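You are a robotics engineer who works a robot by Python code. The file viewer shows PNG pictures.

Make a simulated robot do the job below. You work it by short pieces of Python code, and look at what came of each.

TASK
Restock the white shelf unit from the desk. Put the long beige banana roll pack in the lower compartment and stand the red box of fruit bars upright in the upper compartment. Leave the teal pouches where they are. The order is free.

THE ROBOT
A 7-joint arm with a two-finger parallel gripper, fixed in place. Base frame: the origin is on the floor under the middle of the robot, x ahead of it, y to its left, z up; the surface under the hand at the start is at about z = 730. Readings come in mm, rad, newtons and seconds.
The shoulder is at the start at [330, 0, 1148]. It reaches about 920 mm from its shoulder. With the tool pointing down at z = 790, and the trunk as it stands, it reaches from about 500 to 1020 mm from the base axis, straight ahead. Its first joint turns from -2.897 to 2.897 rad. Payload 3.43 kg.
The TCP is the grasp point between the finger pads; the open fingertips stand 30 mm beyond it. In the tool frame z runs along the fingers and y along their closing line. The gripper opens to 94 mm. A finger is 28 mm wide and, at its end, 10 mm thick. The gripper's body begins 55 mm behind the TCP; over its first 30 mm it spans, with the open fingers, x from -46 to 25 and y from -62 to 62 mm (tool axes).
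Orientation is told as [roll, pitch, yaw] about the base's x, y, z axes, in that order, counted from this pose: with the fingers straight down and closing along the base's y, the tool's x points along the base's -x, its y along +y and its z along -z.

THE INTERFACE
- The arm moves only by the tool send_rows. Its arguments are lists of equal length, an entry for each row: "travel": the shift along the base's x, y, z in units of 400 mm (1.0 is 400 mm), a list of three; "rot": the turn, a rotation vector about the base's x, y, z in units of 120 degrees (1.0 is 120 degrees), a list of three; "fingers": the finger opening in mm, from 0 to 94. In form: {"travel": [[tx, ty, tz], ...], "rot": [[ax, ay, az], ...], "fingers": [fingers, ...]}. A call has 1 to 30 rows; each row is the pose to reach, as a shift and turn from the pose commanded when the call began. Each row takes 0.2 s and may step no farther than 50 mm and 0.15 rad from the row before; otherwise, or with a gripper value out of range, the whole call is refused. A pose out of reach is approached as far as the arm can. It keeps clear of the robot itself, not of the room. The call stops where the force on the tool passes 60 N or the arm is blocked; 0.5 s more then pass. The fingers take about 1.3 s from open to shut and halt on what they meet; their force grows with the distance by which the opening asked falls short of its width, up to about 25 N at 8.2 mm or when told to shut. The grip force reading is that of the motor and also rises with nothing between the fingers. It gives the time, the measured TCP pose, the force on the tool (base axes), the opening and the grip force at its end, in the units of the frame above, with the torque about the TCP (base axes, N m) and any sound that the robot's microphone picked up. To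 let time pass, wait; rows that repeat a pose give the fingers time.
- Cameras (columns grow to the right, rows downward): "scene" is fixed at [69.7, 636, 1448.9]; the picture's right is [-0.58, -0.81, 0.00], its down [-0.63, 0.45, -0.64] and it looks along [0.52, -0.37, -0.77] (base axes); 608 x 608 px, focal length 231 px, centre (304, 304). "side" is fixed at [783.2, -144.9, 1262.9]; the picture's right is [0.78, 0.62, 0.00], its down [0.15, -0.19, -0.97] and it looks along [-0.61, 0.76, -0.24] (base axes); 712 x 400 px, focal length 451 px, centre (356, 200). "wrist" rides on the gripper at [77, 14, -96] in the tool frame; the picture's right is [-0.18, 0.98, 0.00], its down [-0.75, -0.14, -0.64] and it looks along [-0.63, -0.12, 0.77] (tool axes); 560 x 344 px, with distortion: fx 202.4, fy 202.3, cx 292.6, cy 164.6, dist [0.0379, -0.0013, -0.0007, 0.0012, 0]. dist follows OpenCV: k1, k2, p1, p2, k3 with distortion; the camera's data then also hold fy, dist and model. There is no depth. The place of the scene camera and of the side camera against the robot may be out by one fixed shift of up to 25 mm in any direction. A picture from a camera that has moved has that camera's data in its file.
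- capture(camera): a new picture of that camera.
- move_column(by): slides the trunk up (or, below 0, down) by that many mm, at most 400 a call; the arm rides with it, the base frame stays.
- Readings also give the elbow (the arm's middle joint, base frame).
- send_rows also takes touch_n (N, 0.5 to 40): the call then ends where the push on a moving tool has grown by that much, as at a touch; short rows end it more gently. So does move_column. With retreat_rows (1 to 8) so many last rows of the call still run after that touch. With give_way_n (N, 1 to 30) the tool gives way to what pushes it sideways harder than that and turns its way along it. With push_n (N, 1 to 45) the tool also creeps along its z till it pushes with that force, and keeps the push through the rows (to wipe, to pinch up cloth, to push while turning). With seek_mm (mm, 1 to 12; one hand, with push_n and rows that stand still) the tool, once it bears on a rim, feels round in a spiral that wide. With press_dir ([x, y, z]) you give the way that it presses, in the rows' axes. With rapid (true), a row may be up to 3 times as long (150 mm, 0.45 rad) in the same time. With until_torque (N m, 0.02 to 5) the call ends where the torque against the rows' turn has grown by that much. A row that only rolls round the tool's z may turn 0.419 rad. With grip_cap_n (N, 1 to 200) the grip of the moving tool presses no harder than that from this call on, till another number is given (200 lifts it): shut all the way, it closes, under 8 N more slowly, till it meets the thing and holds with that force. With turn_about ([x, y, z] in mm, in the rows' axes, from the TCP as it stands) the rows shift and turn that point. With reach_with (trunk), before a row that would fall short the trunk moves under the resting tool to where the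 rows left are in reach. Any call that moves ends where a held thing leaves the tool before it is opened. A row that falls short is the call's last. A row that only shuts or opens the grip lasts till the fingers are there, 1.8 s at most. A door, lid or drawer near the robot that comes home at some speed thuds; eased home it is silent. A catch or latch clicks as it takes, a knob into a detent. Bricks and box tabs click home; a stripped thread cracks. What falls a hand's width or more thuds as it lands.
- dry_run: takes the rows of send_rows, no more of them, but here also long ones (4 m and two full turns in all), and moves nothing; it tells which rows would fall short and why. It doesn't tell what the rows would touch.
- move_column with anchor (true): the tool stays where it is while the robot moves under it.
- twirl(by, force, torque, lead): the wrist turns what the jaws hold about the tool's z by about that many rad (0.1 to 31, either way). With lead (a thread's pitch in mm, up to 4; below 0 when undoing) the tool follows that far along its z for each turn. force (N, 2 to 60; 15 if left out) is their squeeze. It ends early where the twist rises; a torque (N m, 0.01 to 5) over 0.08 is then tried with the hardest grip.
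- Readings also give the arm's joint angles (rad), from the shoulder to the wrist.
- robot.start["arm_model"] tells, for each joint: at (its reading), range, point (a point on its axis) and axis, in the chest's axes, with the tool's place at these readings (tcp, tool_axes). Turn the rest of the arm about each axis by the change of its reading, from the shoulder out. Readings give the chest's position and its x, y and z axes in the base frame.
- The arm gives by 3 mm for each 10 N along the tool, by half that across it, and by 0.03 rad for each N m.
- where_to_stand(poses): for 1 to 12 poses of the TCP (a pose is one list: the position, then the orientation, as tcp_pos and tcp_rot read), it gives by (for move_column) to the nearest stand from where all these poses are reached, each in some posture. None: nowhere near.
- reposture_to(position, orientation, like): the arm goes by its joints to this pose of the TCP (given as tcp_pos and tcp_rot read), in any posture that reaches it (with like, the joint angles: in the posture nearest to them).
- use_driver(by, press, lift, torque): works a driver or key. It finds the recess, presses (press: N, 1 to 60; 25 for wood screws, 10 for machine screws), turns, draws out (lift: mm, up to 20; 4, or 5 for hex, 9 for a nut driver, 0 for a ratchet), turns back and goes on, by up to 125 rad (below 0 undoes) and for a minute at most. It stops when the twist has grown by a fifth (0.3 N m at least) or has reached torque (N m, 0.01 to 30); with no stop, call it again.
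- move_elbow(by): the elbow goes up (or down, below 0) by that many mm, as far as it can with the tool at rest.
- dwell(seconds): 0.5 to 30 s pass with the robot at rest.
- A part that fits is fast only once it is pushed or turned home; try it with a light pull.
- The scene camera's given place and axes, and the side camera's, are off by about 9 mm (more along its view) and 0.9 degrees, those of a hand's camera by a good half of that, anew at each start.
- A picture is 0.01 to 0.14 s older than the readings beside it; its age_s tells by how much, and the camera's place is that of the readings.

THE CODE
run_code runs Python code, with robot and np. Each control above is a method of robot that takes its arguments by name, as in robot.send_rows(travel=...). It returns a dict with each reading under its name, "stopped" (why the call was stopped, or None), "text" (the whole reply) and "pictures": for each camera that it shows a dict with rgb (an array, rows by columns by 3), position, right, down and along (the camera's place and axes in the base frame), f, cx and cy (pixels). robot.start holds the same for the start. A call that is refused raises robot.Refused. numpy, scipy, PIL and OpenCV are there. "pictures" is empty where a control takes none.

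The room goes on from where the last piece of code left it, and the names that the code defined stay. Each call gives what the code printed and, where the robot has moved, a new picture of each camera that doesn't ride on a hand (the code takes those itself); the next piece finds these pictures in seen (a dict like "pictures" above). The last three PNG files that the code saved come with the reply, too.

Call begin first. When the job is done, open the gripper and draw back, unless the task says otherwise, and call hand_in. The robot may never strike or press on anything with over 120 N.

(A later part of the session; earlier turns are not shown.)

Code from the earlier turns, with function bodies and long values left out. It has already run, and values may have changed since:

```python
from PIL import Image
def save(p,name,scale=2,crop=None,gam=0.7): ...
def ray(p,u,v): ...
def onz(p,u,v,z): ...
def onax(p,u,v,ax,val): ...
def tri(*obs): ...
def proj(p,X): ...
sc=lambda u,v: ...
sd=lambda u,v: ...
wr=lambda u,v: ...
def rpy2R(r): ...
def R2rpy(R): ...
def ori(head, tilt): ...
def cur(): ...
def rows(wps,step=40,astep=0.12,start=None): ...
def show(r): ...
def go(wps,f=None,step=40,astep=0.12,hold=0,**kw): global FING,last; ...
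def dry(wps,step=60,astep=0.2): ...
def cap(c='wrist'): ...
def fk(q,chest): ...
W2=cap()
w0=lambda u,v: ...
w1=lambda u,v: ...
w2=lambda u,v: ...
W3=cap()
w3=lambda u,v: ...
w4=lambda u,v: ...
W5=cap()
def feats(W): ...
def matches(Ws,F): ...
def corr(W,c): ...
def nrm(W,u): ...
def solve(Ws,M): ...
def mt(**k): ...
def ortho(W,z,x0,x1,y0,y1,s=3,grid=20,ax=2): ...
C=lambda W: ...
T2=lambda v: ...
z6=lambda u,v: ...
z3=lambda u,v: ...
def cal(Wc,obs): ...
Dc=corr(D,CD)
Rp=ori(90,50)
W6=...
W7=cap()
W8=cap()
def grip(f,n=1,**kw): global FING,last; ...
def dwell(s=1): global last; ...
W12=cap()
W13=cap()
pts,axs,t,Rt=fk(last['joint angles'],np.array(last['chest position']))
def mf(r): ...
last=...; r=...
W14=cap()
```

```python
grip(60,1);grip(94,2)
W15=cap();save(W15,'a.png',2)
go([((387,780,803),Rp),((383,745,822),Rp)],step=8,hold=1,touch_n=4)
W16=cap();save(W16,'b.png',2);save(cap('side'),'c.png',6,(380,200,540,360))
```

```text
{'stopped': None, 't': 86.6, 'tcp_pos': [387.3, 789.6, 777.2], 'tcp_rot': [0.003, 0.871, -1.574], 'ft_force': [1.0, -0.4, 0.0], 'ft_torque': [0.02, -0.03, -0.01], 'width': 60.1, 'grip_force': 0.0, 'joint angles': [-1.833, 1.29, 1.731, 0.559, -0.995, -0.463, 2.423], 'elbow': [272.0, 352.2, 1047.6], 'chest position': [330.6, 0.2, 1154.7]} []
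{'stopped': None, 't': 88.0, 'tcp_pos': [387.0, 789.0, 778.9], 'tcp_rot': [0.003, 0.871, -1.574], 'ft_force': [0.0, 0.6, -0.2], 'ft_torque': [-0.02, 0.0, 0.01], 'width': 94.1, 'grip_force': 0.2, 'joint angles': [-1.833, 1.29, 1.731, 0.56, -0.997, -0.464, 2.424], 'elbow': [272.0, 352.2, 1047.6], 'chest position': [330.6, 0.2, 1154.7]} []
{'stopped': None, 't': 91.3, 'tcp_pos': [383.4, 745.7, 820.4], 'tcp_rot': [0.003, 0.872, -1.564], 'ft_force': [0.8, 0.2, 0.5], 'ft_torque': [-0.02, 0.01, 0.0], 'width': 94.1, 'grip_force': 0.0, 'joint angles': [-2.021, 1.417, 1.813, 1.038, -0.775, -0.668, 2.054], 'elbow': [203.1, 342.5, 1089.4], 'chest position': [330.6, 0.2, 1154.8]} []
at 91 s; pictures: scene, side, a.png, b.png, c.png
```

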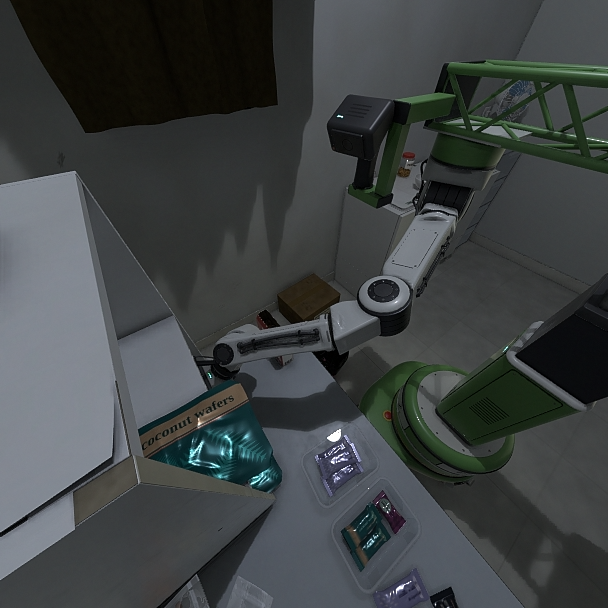

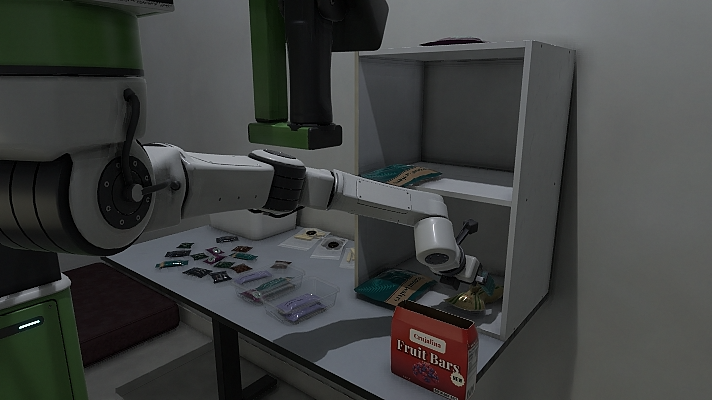

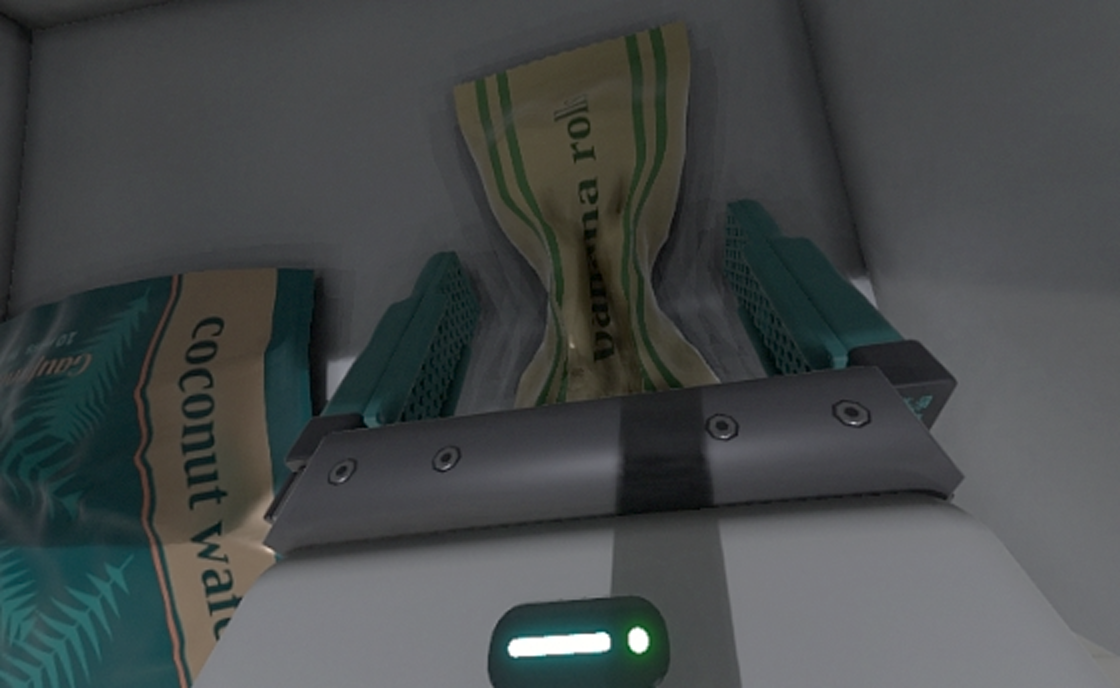

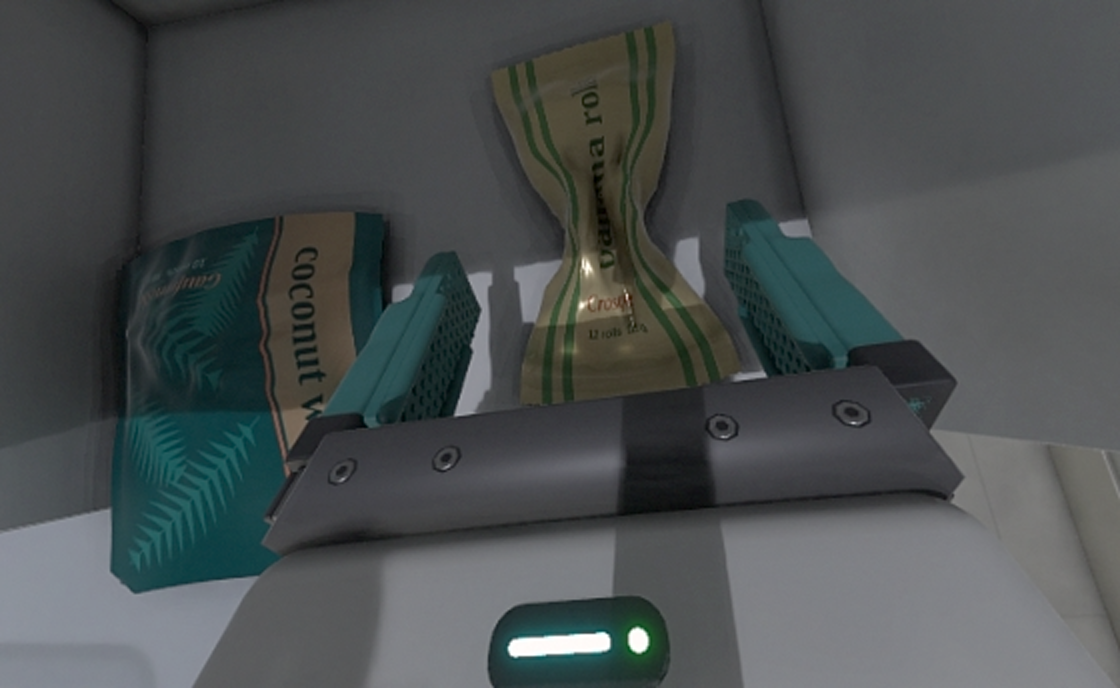

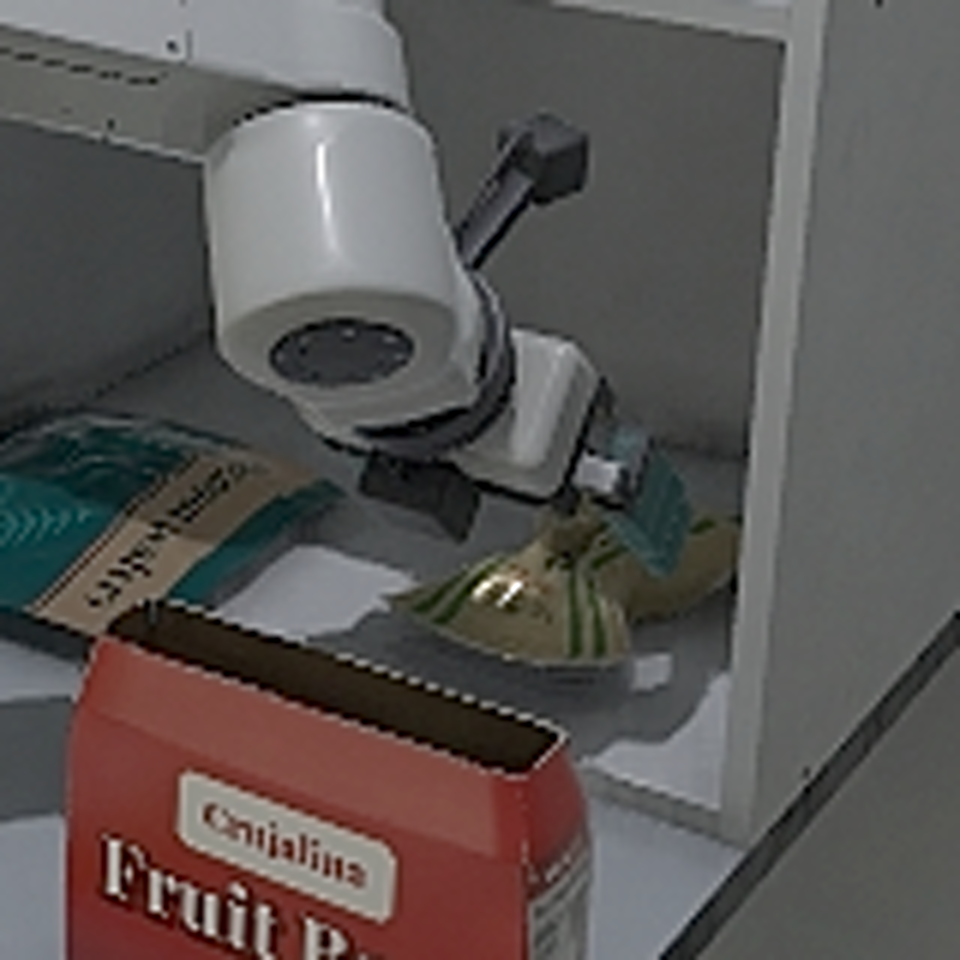

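```python
go([((380,690,850),Rp),((380,640,884),Rp),((380,560,930),Rp)],step=25,hold=1)
W17=cap();save(W17,'a.png',2)
dry([((380,540,1000),ori(90,60)),((380,560,1120),ori(90,75)),((380,590,1180),ori(90,75))])
```

```text
{'stopped': None, 't': 93.7, 'tcp_pos': [379.9, 560.2, 929.8], 'tcp_rot': [-0.005, 0.877, -1.573], 'ft_force': [0.7, 0.5, -0.4], 'ft_torque': [-0.02, -0.03, -0.01], 'width': 94.1, 'grip_force': 0.2, 'joint angles': [-2.37, 1.628, 1.744, 1.981, -0.663, -1.157, 1.684], 'elbow': [88.4, 285.9, 1168.7], 'chest position': [330.5, 0.3, 1154.8]} []
7 every row is in reach
at 94 s; pictures: scene, side, a.png
```

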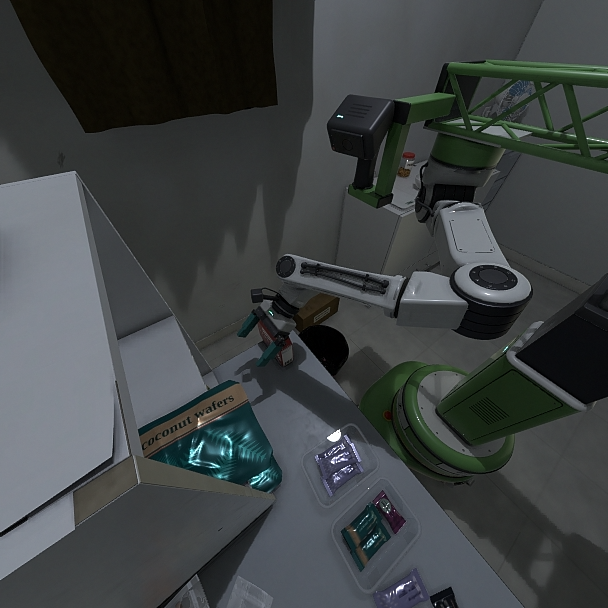

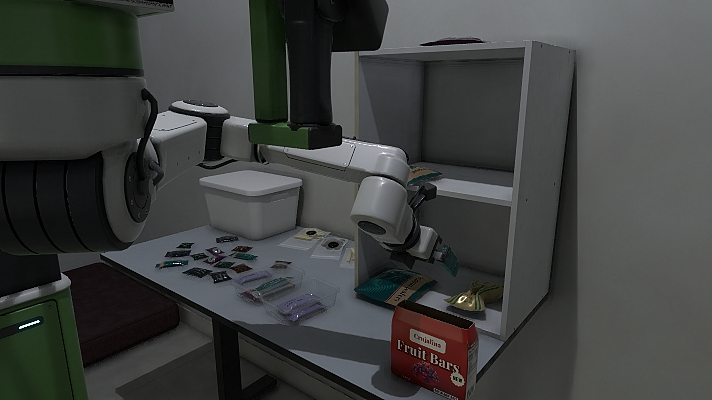

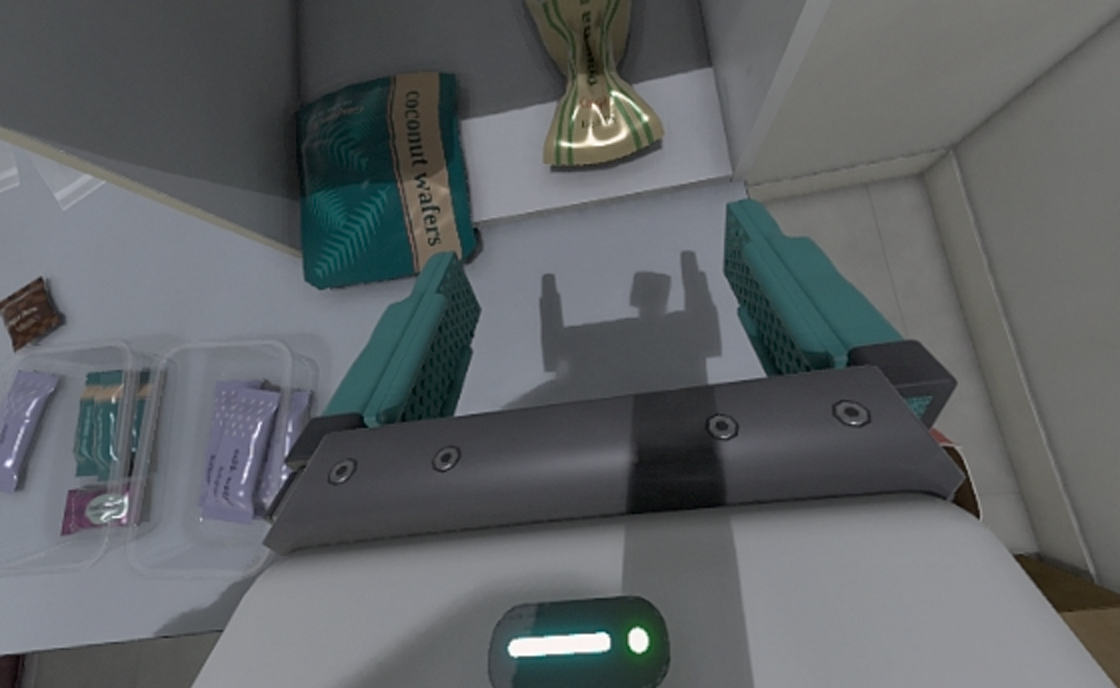

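```python
go([((380,540,1000),ori(90,55)),((385,560,1110),ori(90,65))],step=30,hold=1)
W18=cap();save(W18,'a.png',2)
go([((385,630,1140),ori(90,65))],step=25,hold=1)
W19=cap();save(W19,'b.png',2)
Image.fromarray(np.hstack([ortho(C(W18),1026,60,540,580,1020,s=1.3),ortho(C(W19),1026,60,540,580,1020,s=1.3)])).save('c.png')
```

```text
{'stopped': None, 't': 95.5, 'tcp_pos': [383.7, 561.7, 1110.8], 'tcp_rot': [0.005, 1.134, -1.577], 'ft_force': [0.4, 0.0, -0.1], 'ft_torque': [-0.03, 0.01, 0.01], 'width': 94.1, 'grip_force': 0.0, 'joint angles': [-2.454, 1.855, 1.47, 2.093, -0.742, -1.218, 1.677], 'elbow': [79.9, 253.7, 1263.0], 'chest position': [330.6, 0.2, 1154.8]} []
{'stopped': None, 't': 96.5, 'tcp_pos': [388.0, 628.8, 1138.0], 'tcp_rot': [0.005, 1.133, -1.568], 'ft_force': [-0.5, -0.6, 0.0], 'ft_torque': [0.01, 0.01, -0.06], 'width': 94.1, 'grip_force': 0.0, 'joint angles': [-2.368, 1.873, 1.487, 1.829, -0.81, -1.101, 1.81], 'elbow': [101.1, 273.4, 1268.9], 'chest position': [331.0, -0.2, 1158.2]} []
at 97 s; pictures: scene, side, a.png, b.png, c.png
```

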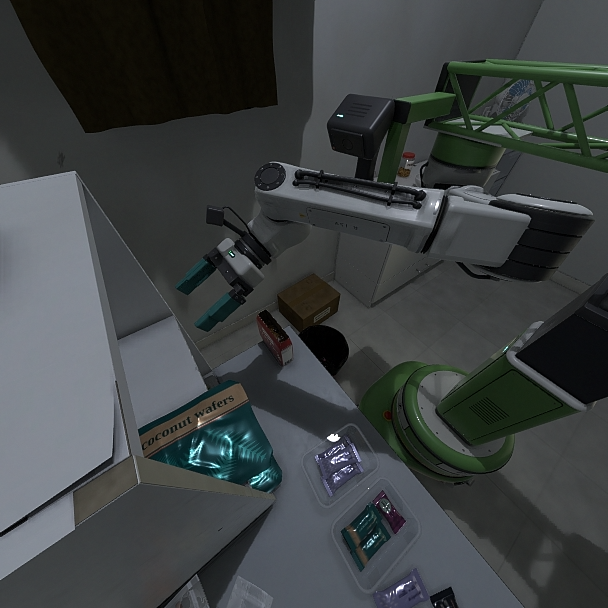

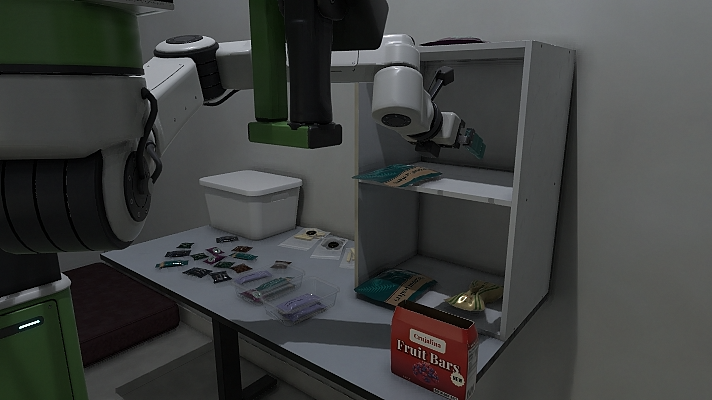

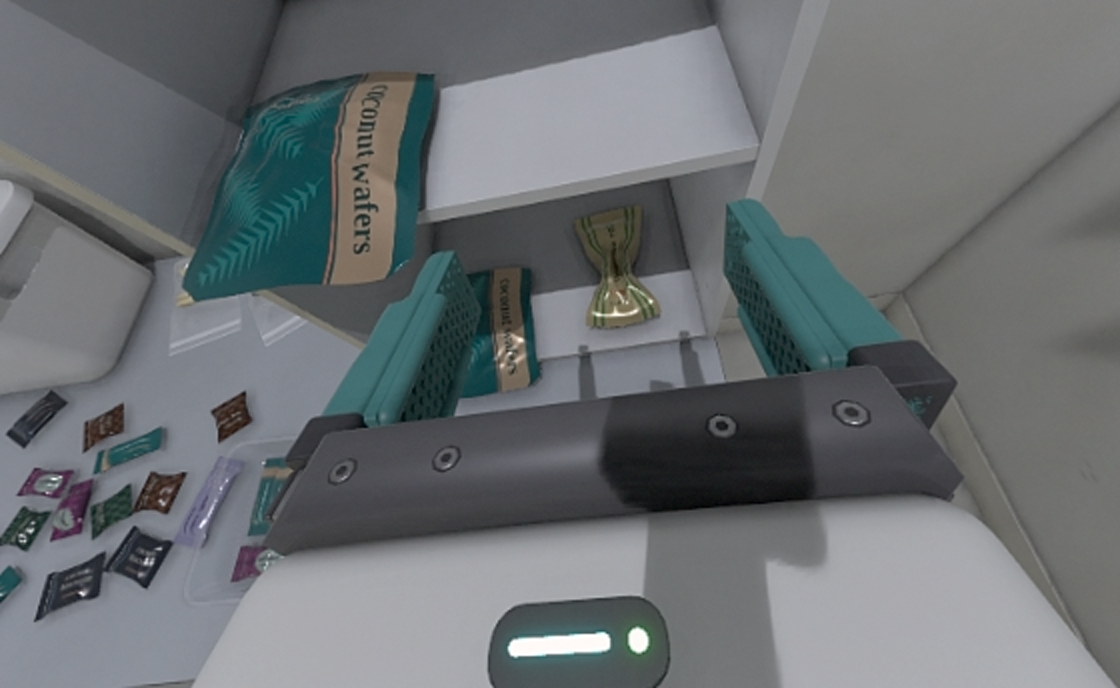

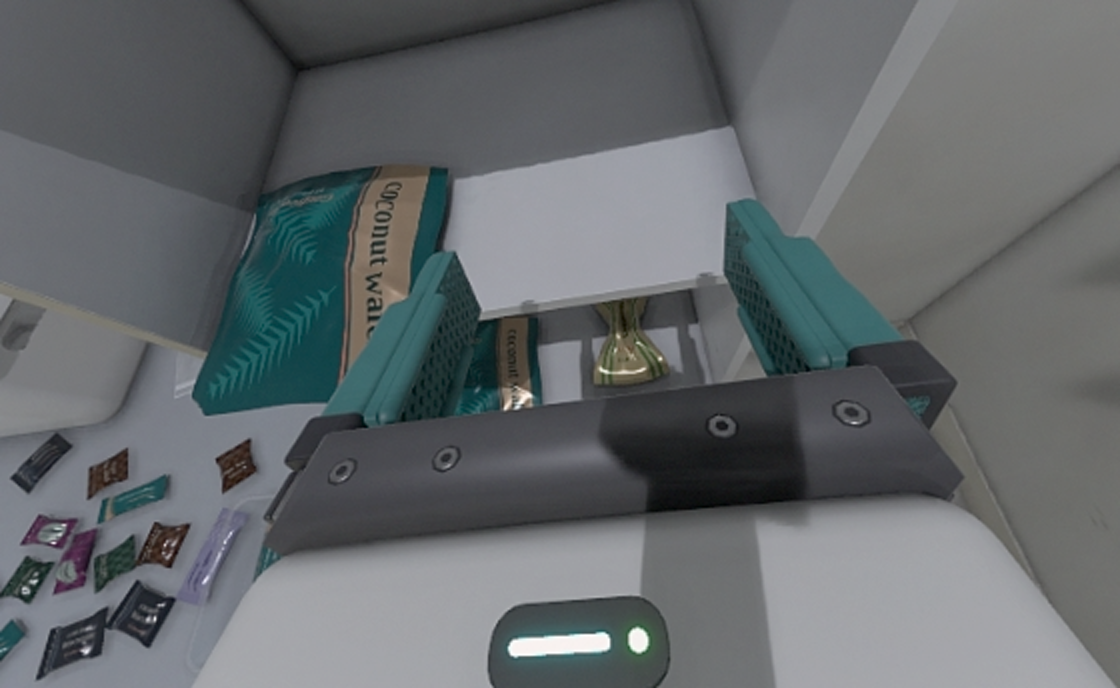

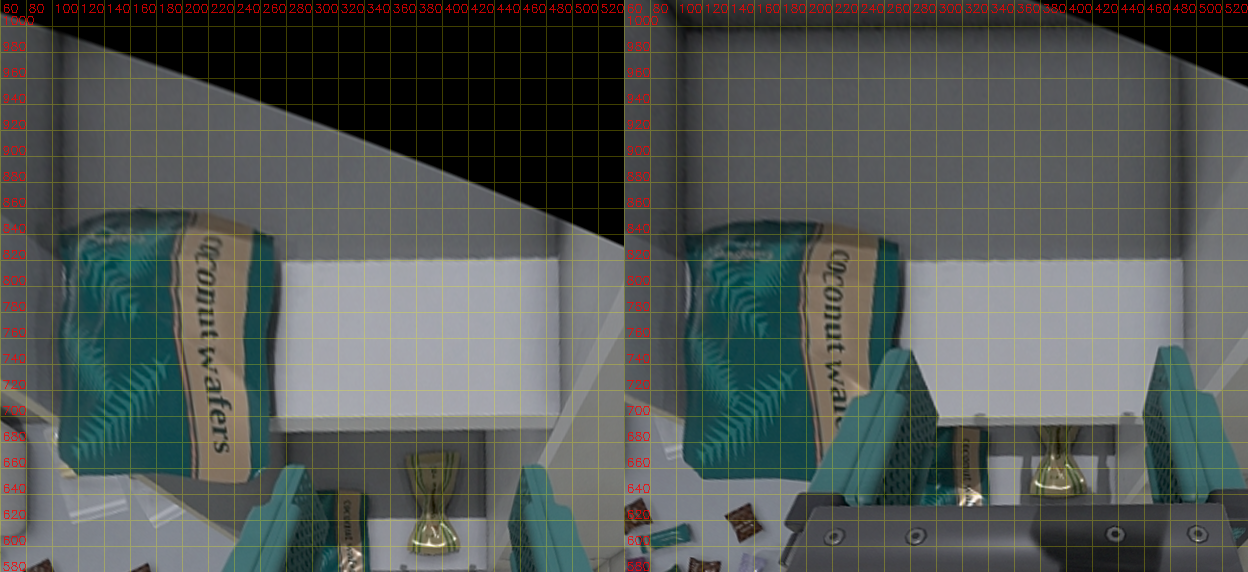

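```python
w18=lambda u,v:(C(W18),(u-.5)/2,(v-.5)/2);w19=lambda u,v:(C(W19),(u-.5)/2,(v-.5)/2)
print(tri(w18(716,26),w19(733,126)),onax(*w18(758,146),1,695),onax(*w18(758,146),0,483),onax(*w19(299,69),1,983),onax(*w19(299,69),0,114))
for t in (65,72,80):
    print(t)
    dry([((400,540,1100),ori(90,65)),((420,520,1050),ori(45,t)),((420,485,980),ori(0,t)),((405,485,900),ori(0,t)),((405,485,810),ori(0,t)),((405,485,900),ori(0,t)),((420,485,980),ori(0,t)),((420,520,1050),ori(45,t)),((390,540,1130),ori(90,t)),((385,770,1125),ori(90,t))],step=100,astep=0.3)
    print(robot.where_to_stand(poses=[[405,485,810,*R2rpy(ori(0,t))],[405,485,950,*R2rpy(ori(0,t))],[385,770,1125,*R2rpy(ori(90,t))]])['text'])
```

```text
(array([ 488.9,  819.3, 1026.8]), [0.5, 0.5]) [ 486.49974563  695.         1031.60342415] [ 483.          687.63031869 1039.00677703] [ 118.44957619  983.         1034.31365287] [ 114.          989.57368048 1030.83820893]
65
20 every row is in reach
by: 0.0
72
20 every row is in reach
by: 0.0
80
20 every row is in reach
by: 0.0
at 97 s; pictures: scene, side
```

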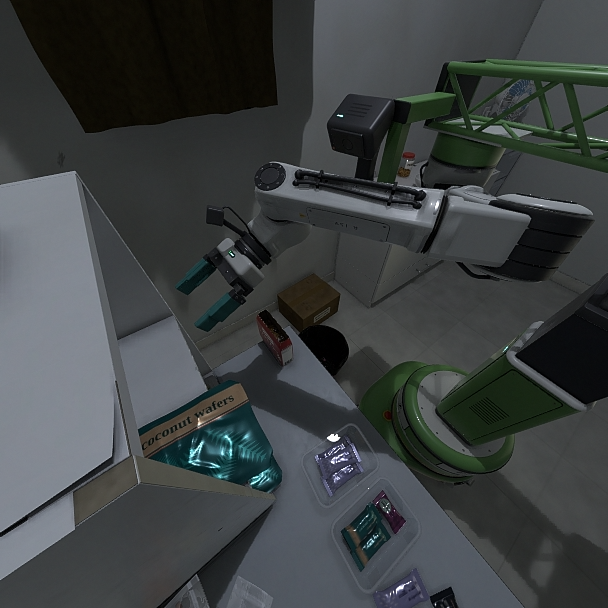

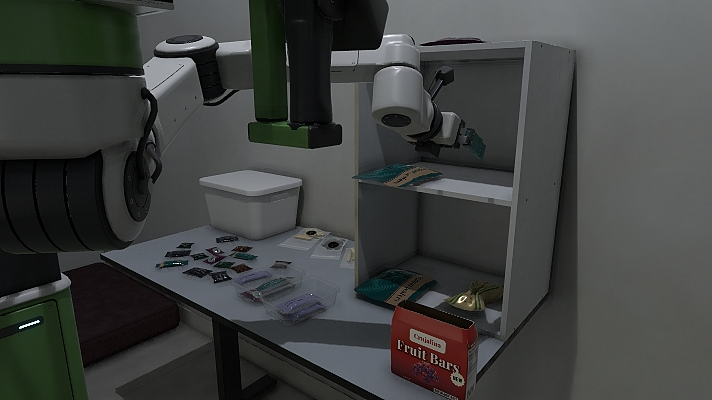

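```python
Rb=ori(0,70)
go([((400,540,1100),ori(90,65)),((420,510,1050),ori(45,70)),((420,485,980),Rb)],step=30,astep=0.09,hold=1)
W20=cap();save(W20,'a.png',2)
pts,axs,t,Rt=fk(last['joint angles'],np.array(last['chest position']));print(pts.round(),axs[5].round(2))
```

```text
{'stopped': None, 't': 101.3, 'tcp_pos': [418.3, 483.5, 980.1], 'tcp_rot': [-0.003, 1.226, -3.139], 'ft_force': [0.1, -0.8, 0.0], 'ft_torque': [0.0, 0.0, 0.0], 'width': 94.1, 'grip_force': 0.1, 'joint angles': [-2.447, 1.869, 2.016, 1.731, -0.229, 0.773, 1.897], 'elbow': [76.9, 257.9, 1247.2], 'chest position': [329.0, 0.0, 1154.3]} []
[[ 329.   -0. 1254.]
 [ 329.   -0. 1155.]
 [ 247.   68. 1187.]
 [  75.  256. 1248.]
 [ 113.  353. 1209.]
 [ 224.  482. 1050.]
 [ 290.  482. 1026.]] [-0.32 -0.32 -0.89]
at 101 s; pictures: scene, side, a.png
```

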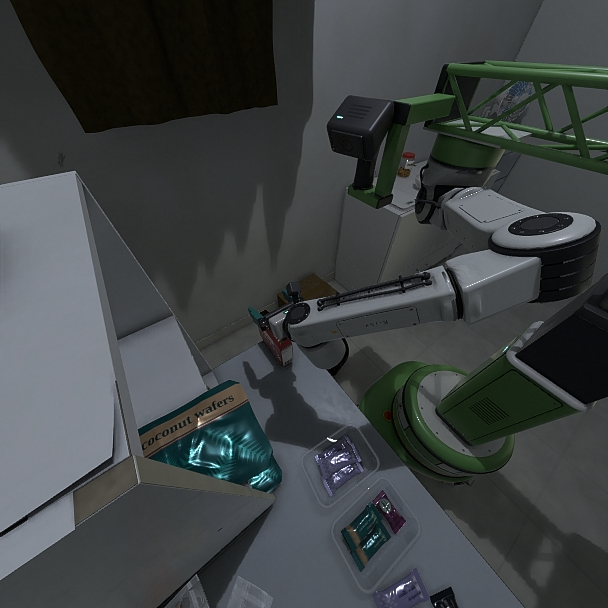

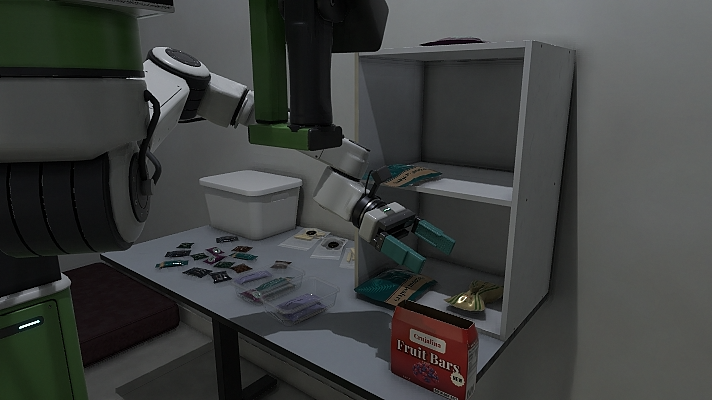

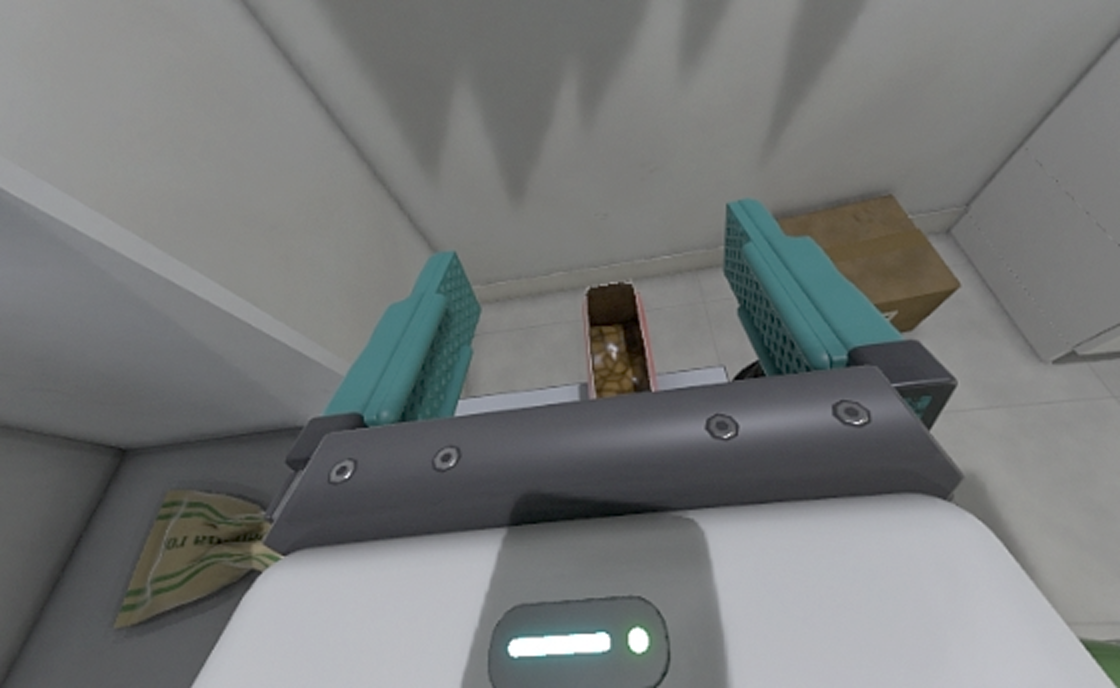

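```python
wc=lambda W,u,v:(C(W),(u-.5)/2,(v-.5)/2)
print(tri(wc(W6,868,298),wc(W7,942,280),wc(W8,987,262),wc(W2,613,158)), onz(*wc(W8,987,262),730),onz(*wc(W8,1020,375),730),onz(*wc(W2,565,168),730),onz(*wc(W2,613,158),730))
print('far top',tri(wc(W20,588,286),wc(W3,912,189),wc(W2,637,380)),tri(wc(W20,632,282),wc(W3,916,240),wc(W2,602,382)))
Image.fromarray(np.hstack([ortho(C(W6),371,440,530,720,900,s=4,grid=10,ax=0),ortho(C(W2),371,440,530,720,900,s=4,grid=10,ax=0),ortho(C(W5),371,440,530,720,900,s=4,grid=10,ax=0)])).save('a.png')
Image.fromarray(ortho(Dc,464,340,540,710,900,s=4,grid=10,ax=1)).save('b.png')
for x in (340,360,380):
    dry([((x,485,930),Rb),((x,485,815),Rb),((405,485,810),Rb)],step=40)
```

```text
(array([370.6, 505.1, 735.3]), [2.2, 1.7, 1.0, 1.0]) [375.30532966 505.24304603 730.        ] [374.72484005 465.77839423 730.        ] [372.45498754 462.52495543 730.        ] [371.56173807 505.6980561  730.        ]
far top (array([510.3, 499.3, 866.7]), [2.8, 1.8, 1.1]) (array([509.7, 469.8, 865.1]), [2.7, 2.0, 0.9])
8 every row is in reach
7 every row is in reach
6 every row is in reach
at 101 s; pictures: scene, side, a.png, b.png
```

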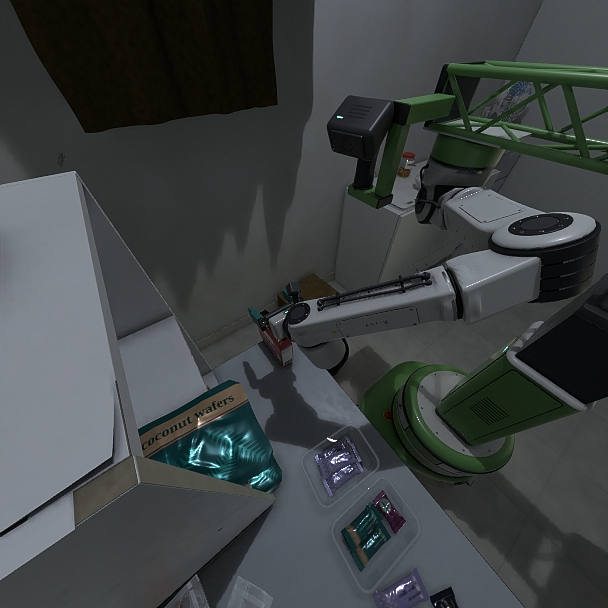

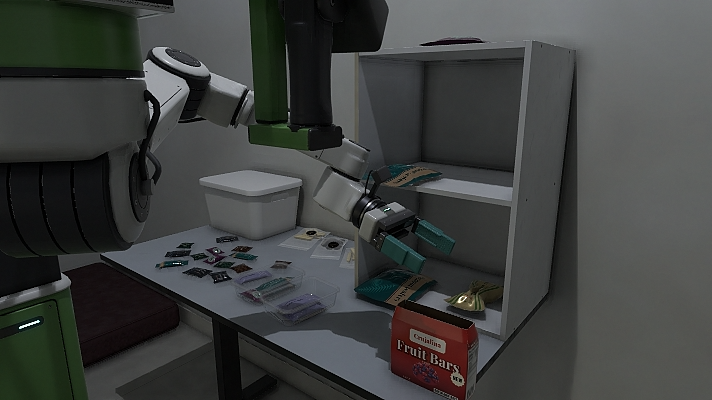

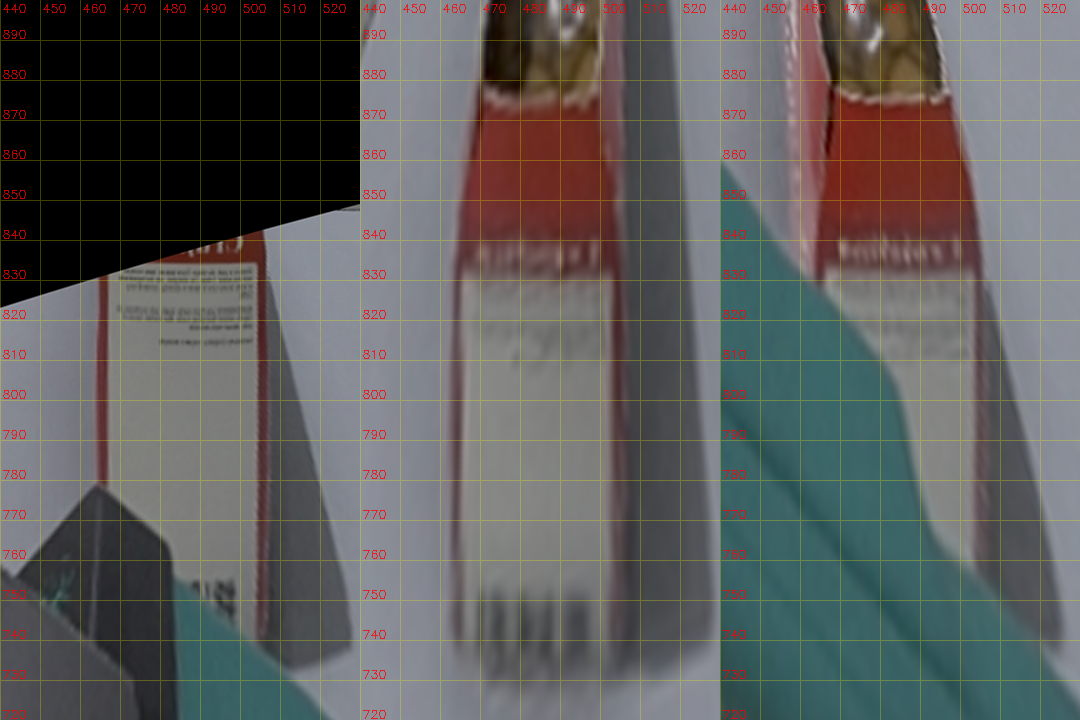

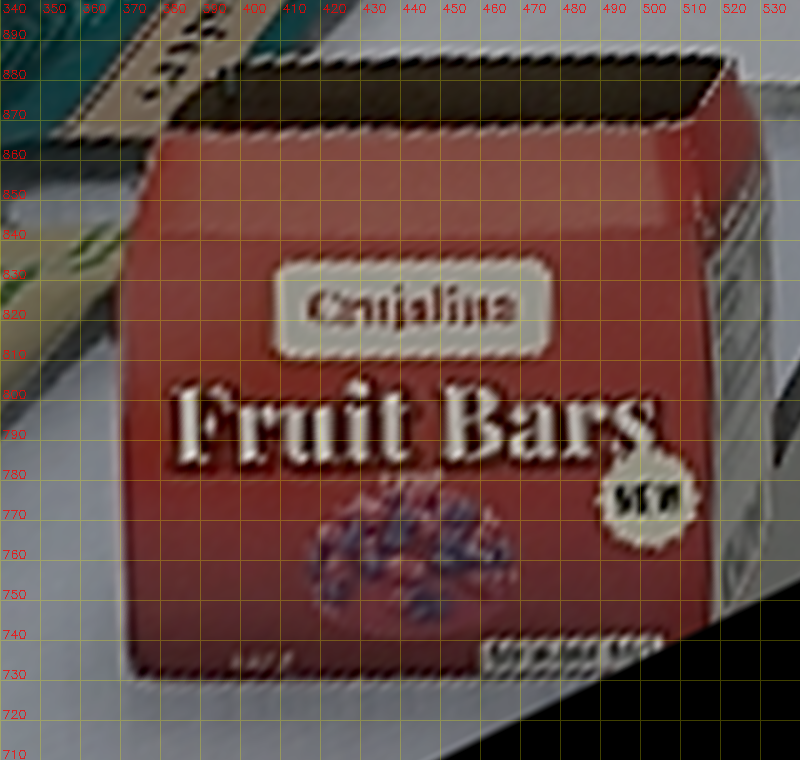

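```python
print('tub rim',tri(wc(W6,378,215),wc(W7,320,150)),onz(*wc(W8,262,110),785))
go([((345,484.5,930),Rb),((345,484.5,850),Rb)],step=20,hold=1)
go([((345,484.5,803),Rb)],step=12,hold=1,touch_n=4)
W21=cap();save(W21,'a.png',2);save(cap('side'),'b.png',4,(220,180,520,400))
pts,axs,t,Rt=fk(last['joint angles'],np.array(last['chest position']));print(pts.round(),axs[5].round(2))
```

```text
tub rim (array([142.8, 572.7, 785.2]), [2.0, 2.0]) [146.06927807 573.5721125  785.        ]
{'stopped': None, 't': 103.7, 'tcp_pos': [342.4, 485.3, 851.2], 'tcp_rot': [-0.013, 1.218, 3.128], 'ft_force': [0.4, 0.5, -0.3], 'ft_torque': [0.01, 0.04, -0.02], 'width': 94.1, 'grip_force': 0.1, 'joint angles': [-2.473, 1.614, 2.145, 1.491, -0.068, 0.932, 2.033], 'elbow': [58.4, 256.1, 1150.0], 'chest position': [328.9, 0.0, 1154.2]} []
{'stopped': None, 't': 106.2, 'tcp_pos': [346.9, 484.7, 803.0], 'tcp_rot': [0.001, 1.227, -3.135], 'ft_force': [-1.2, 0.2, 0.2], 'ft_torque': [0.02, -0.01, -0.04], 'width': 94.1, 'grip_force': 0.1, 'joint angles': [-2.44, 1.508, 2.176, 1.395, -0.042, 0.942, 2.08], 'elbow': [66.6, 260.9, 1111.9], 'chest position': [329.3, -0.1, 1155.9]} []
[[ 329.   -0. 1256.]
 [ 329.   -0. 1156.]
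 [ 244.   71. 1149.]
 [  67.  261. 1112.]
 [  79.  356. 1053.]
 [ 154.  483.  872.]
 [ 220.  483.  849.]] [-0.29 -0.49 -0.82]
at 106 s; pictures: scene, side, a.png, b.png
```

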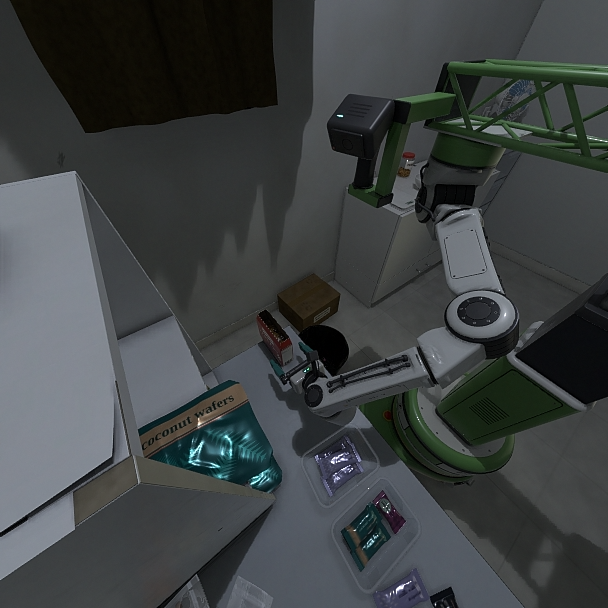

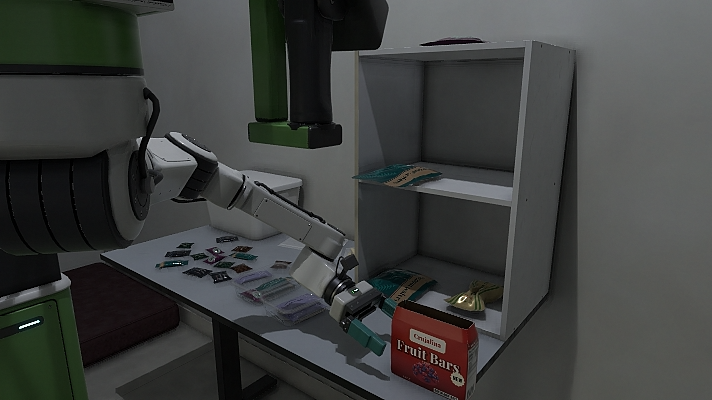

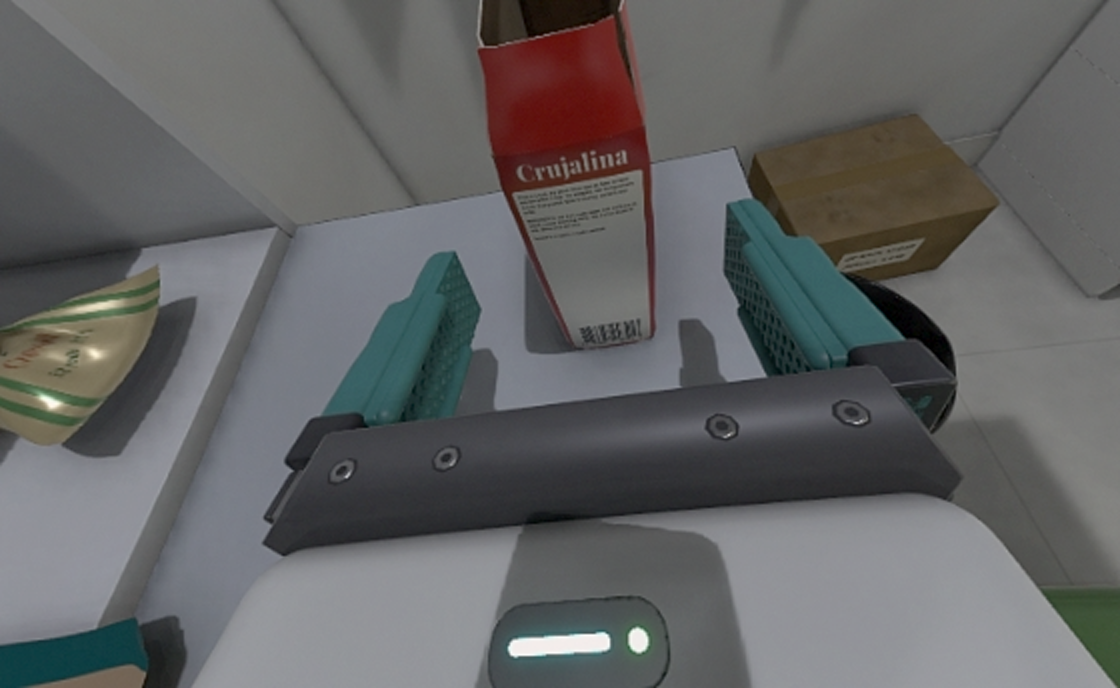

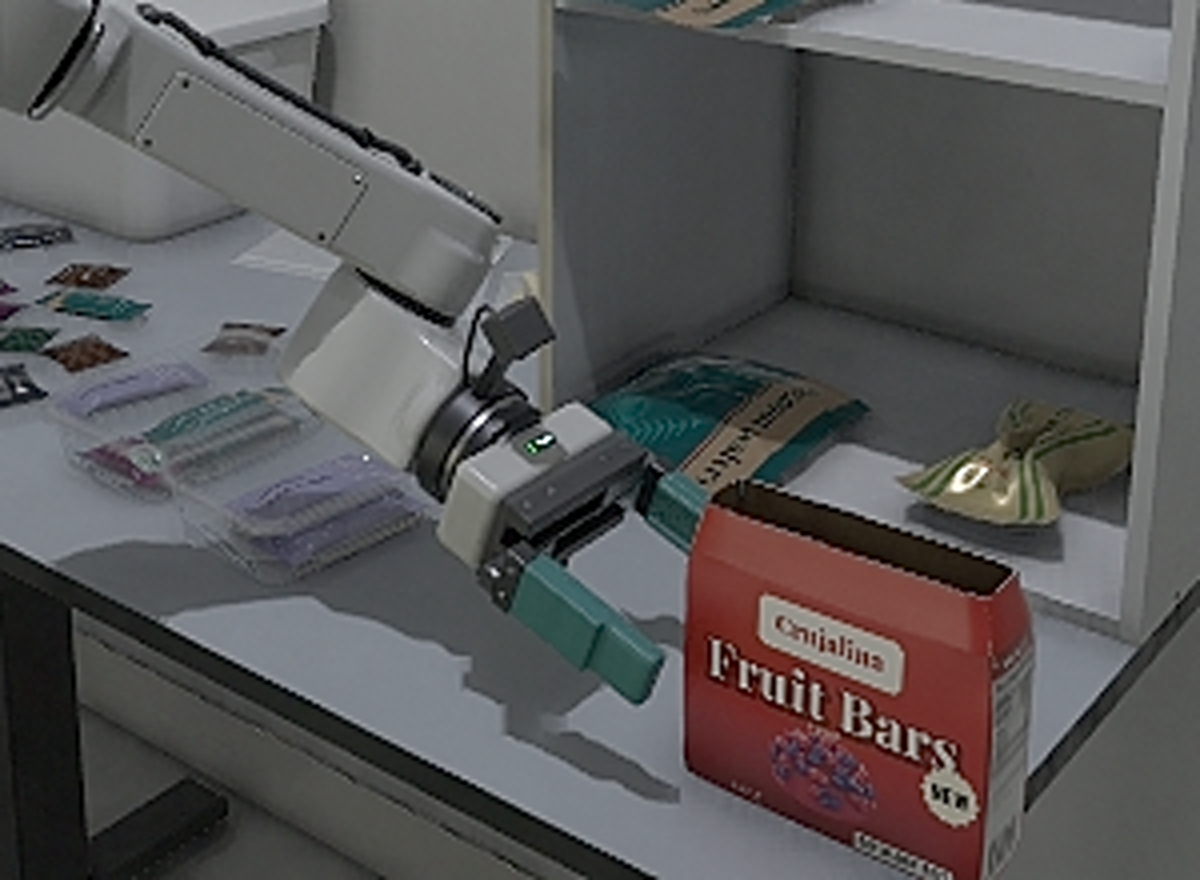

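```python
print([onax(*wc(W21,u,v),0,371).round(1) for u,v in[(497,157),(645,127),(530,255),(654,235),(574,348),(654,338)]])
go([((385,484.5,802),Rb)],step=8,hold=1,touch_n=2.5)
W22=cap();save(W22,'a.png',2)
print([tri(wc(W21,*a),wc(W22,*b)) for a,b in []])
save(cap('side'),'b.png',5,(300,240,520,400))
```

```text
[array([371. , 500.8, 845.3]), array([371. , 462.4, 845.9]), array([371. , 503.3, 806.3]), array([371. , 460.7, 806.6]), array([371. , 501.8, 733.4]), array([371. , 461.9, 733.2])]
{'stopped': None, 't': 108.1, 'tcp_pos': [385.7, 484.4, 800.9], 'tcp_rot': [0.006, 1.217, -3.136], 'ft_force': [0.0, 0.9, 0.3], 'ft_torque': [-0.02, 0.0, -0.01], 'width': 94.1, 'grip_force': 0.1, 'joint angles': [-2.393, 1.503, 2.164, 1.44, -0.042, 0.855, 2.059], 'elbow': [81.6, 275.2, 1113.7], 'chest position': [329.3, -0.1, 1155.9]} []
[]
at 108 s; pictures: scene, side, a.png, b.png
```

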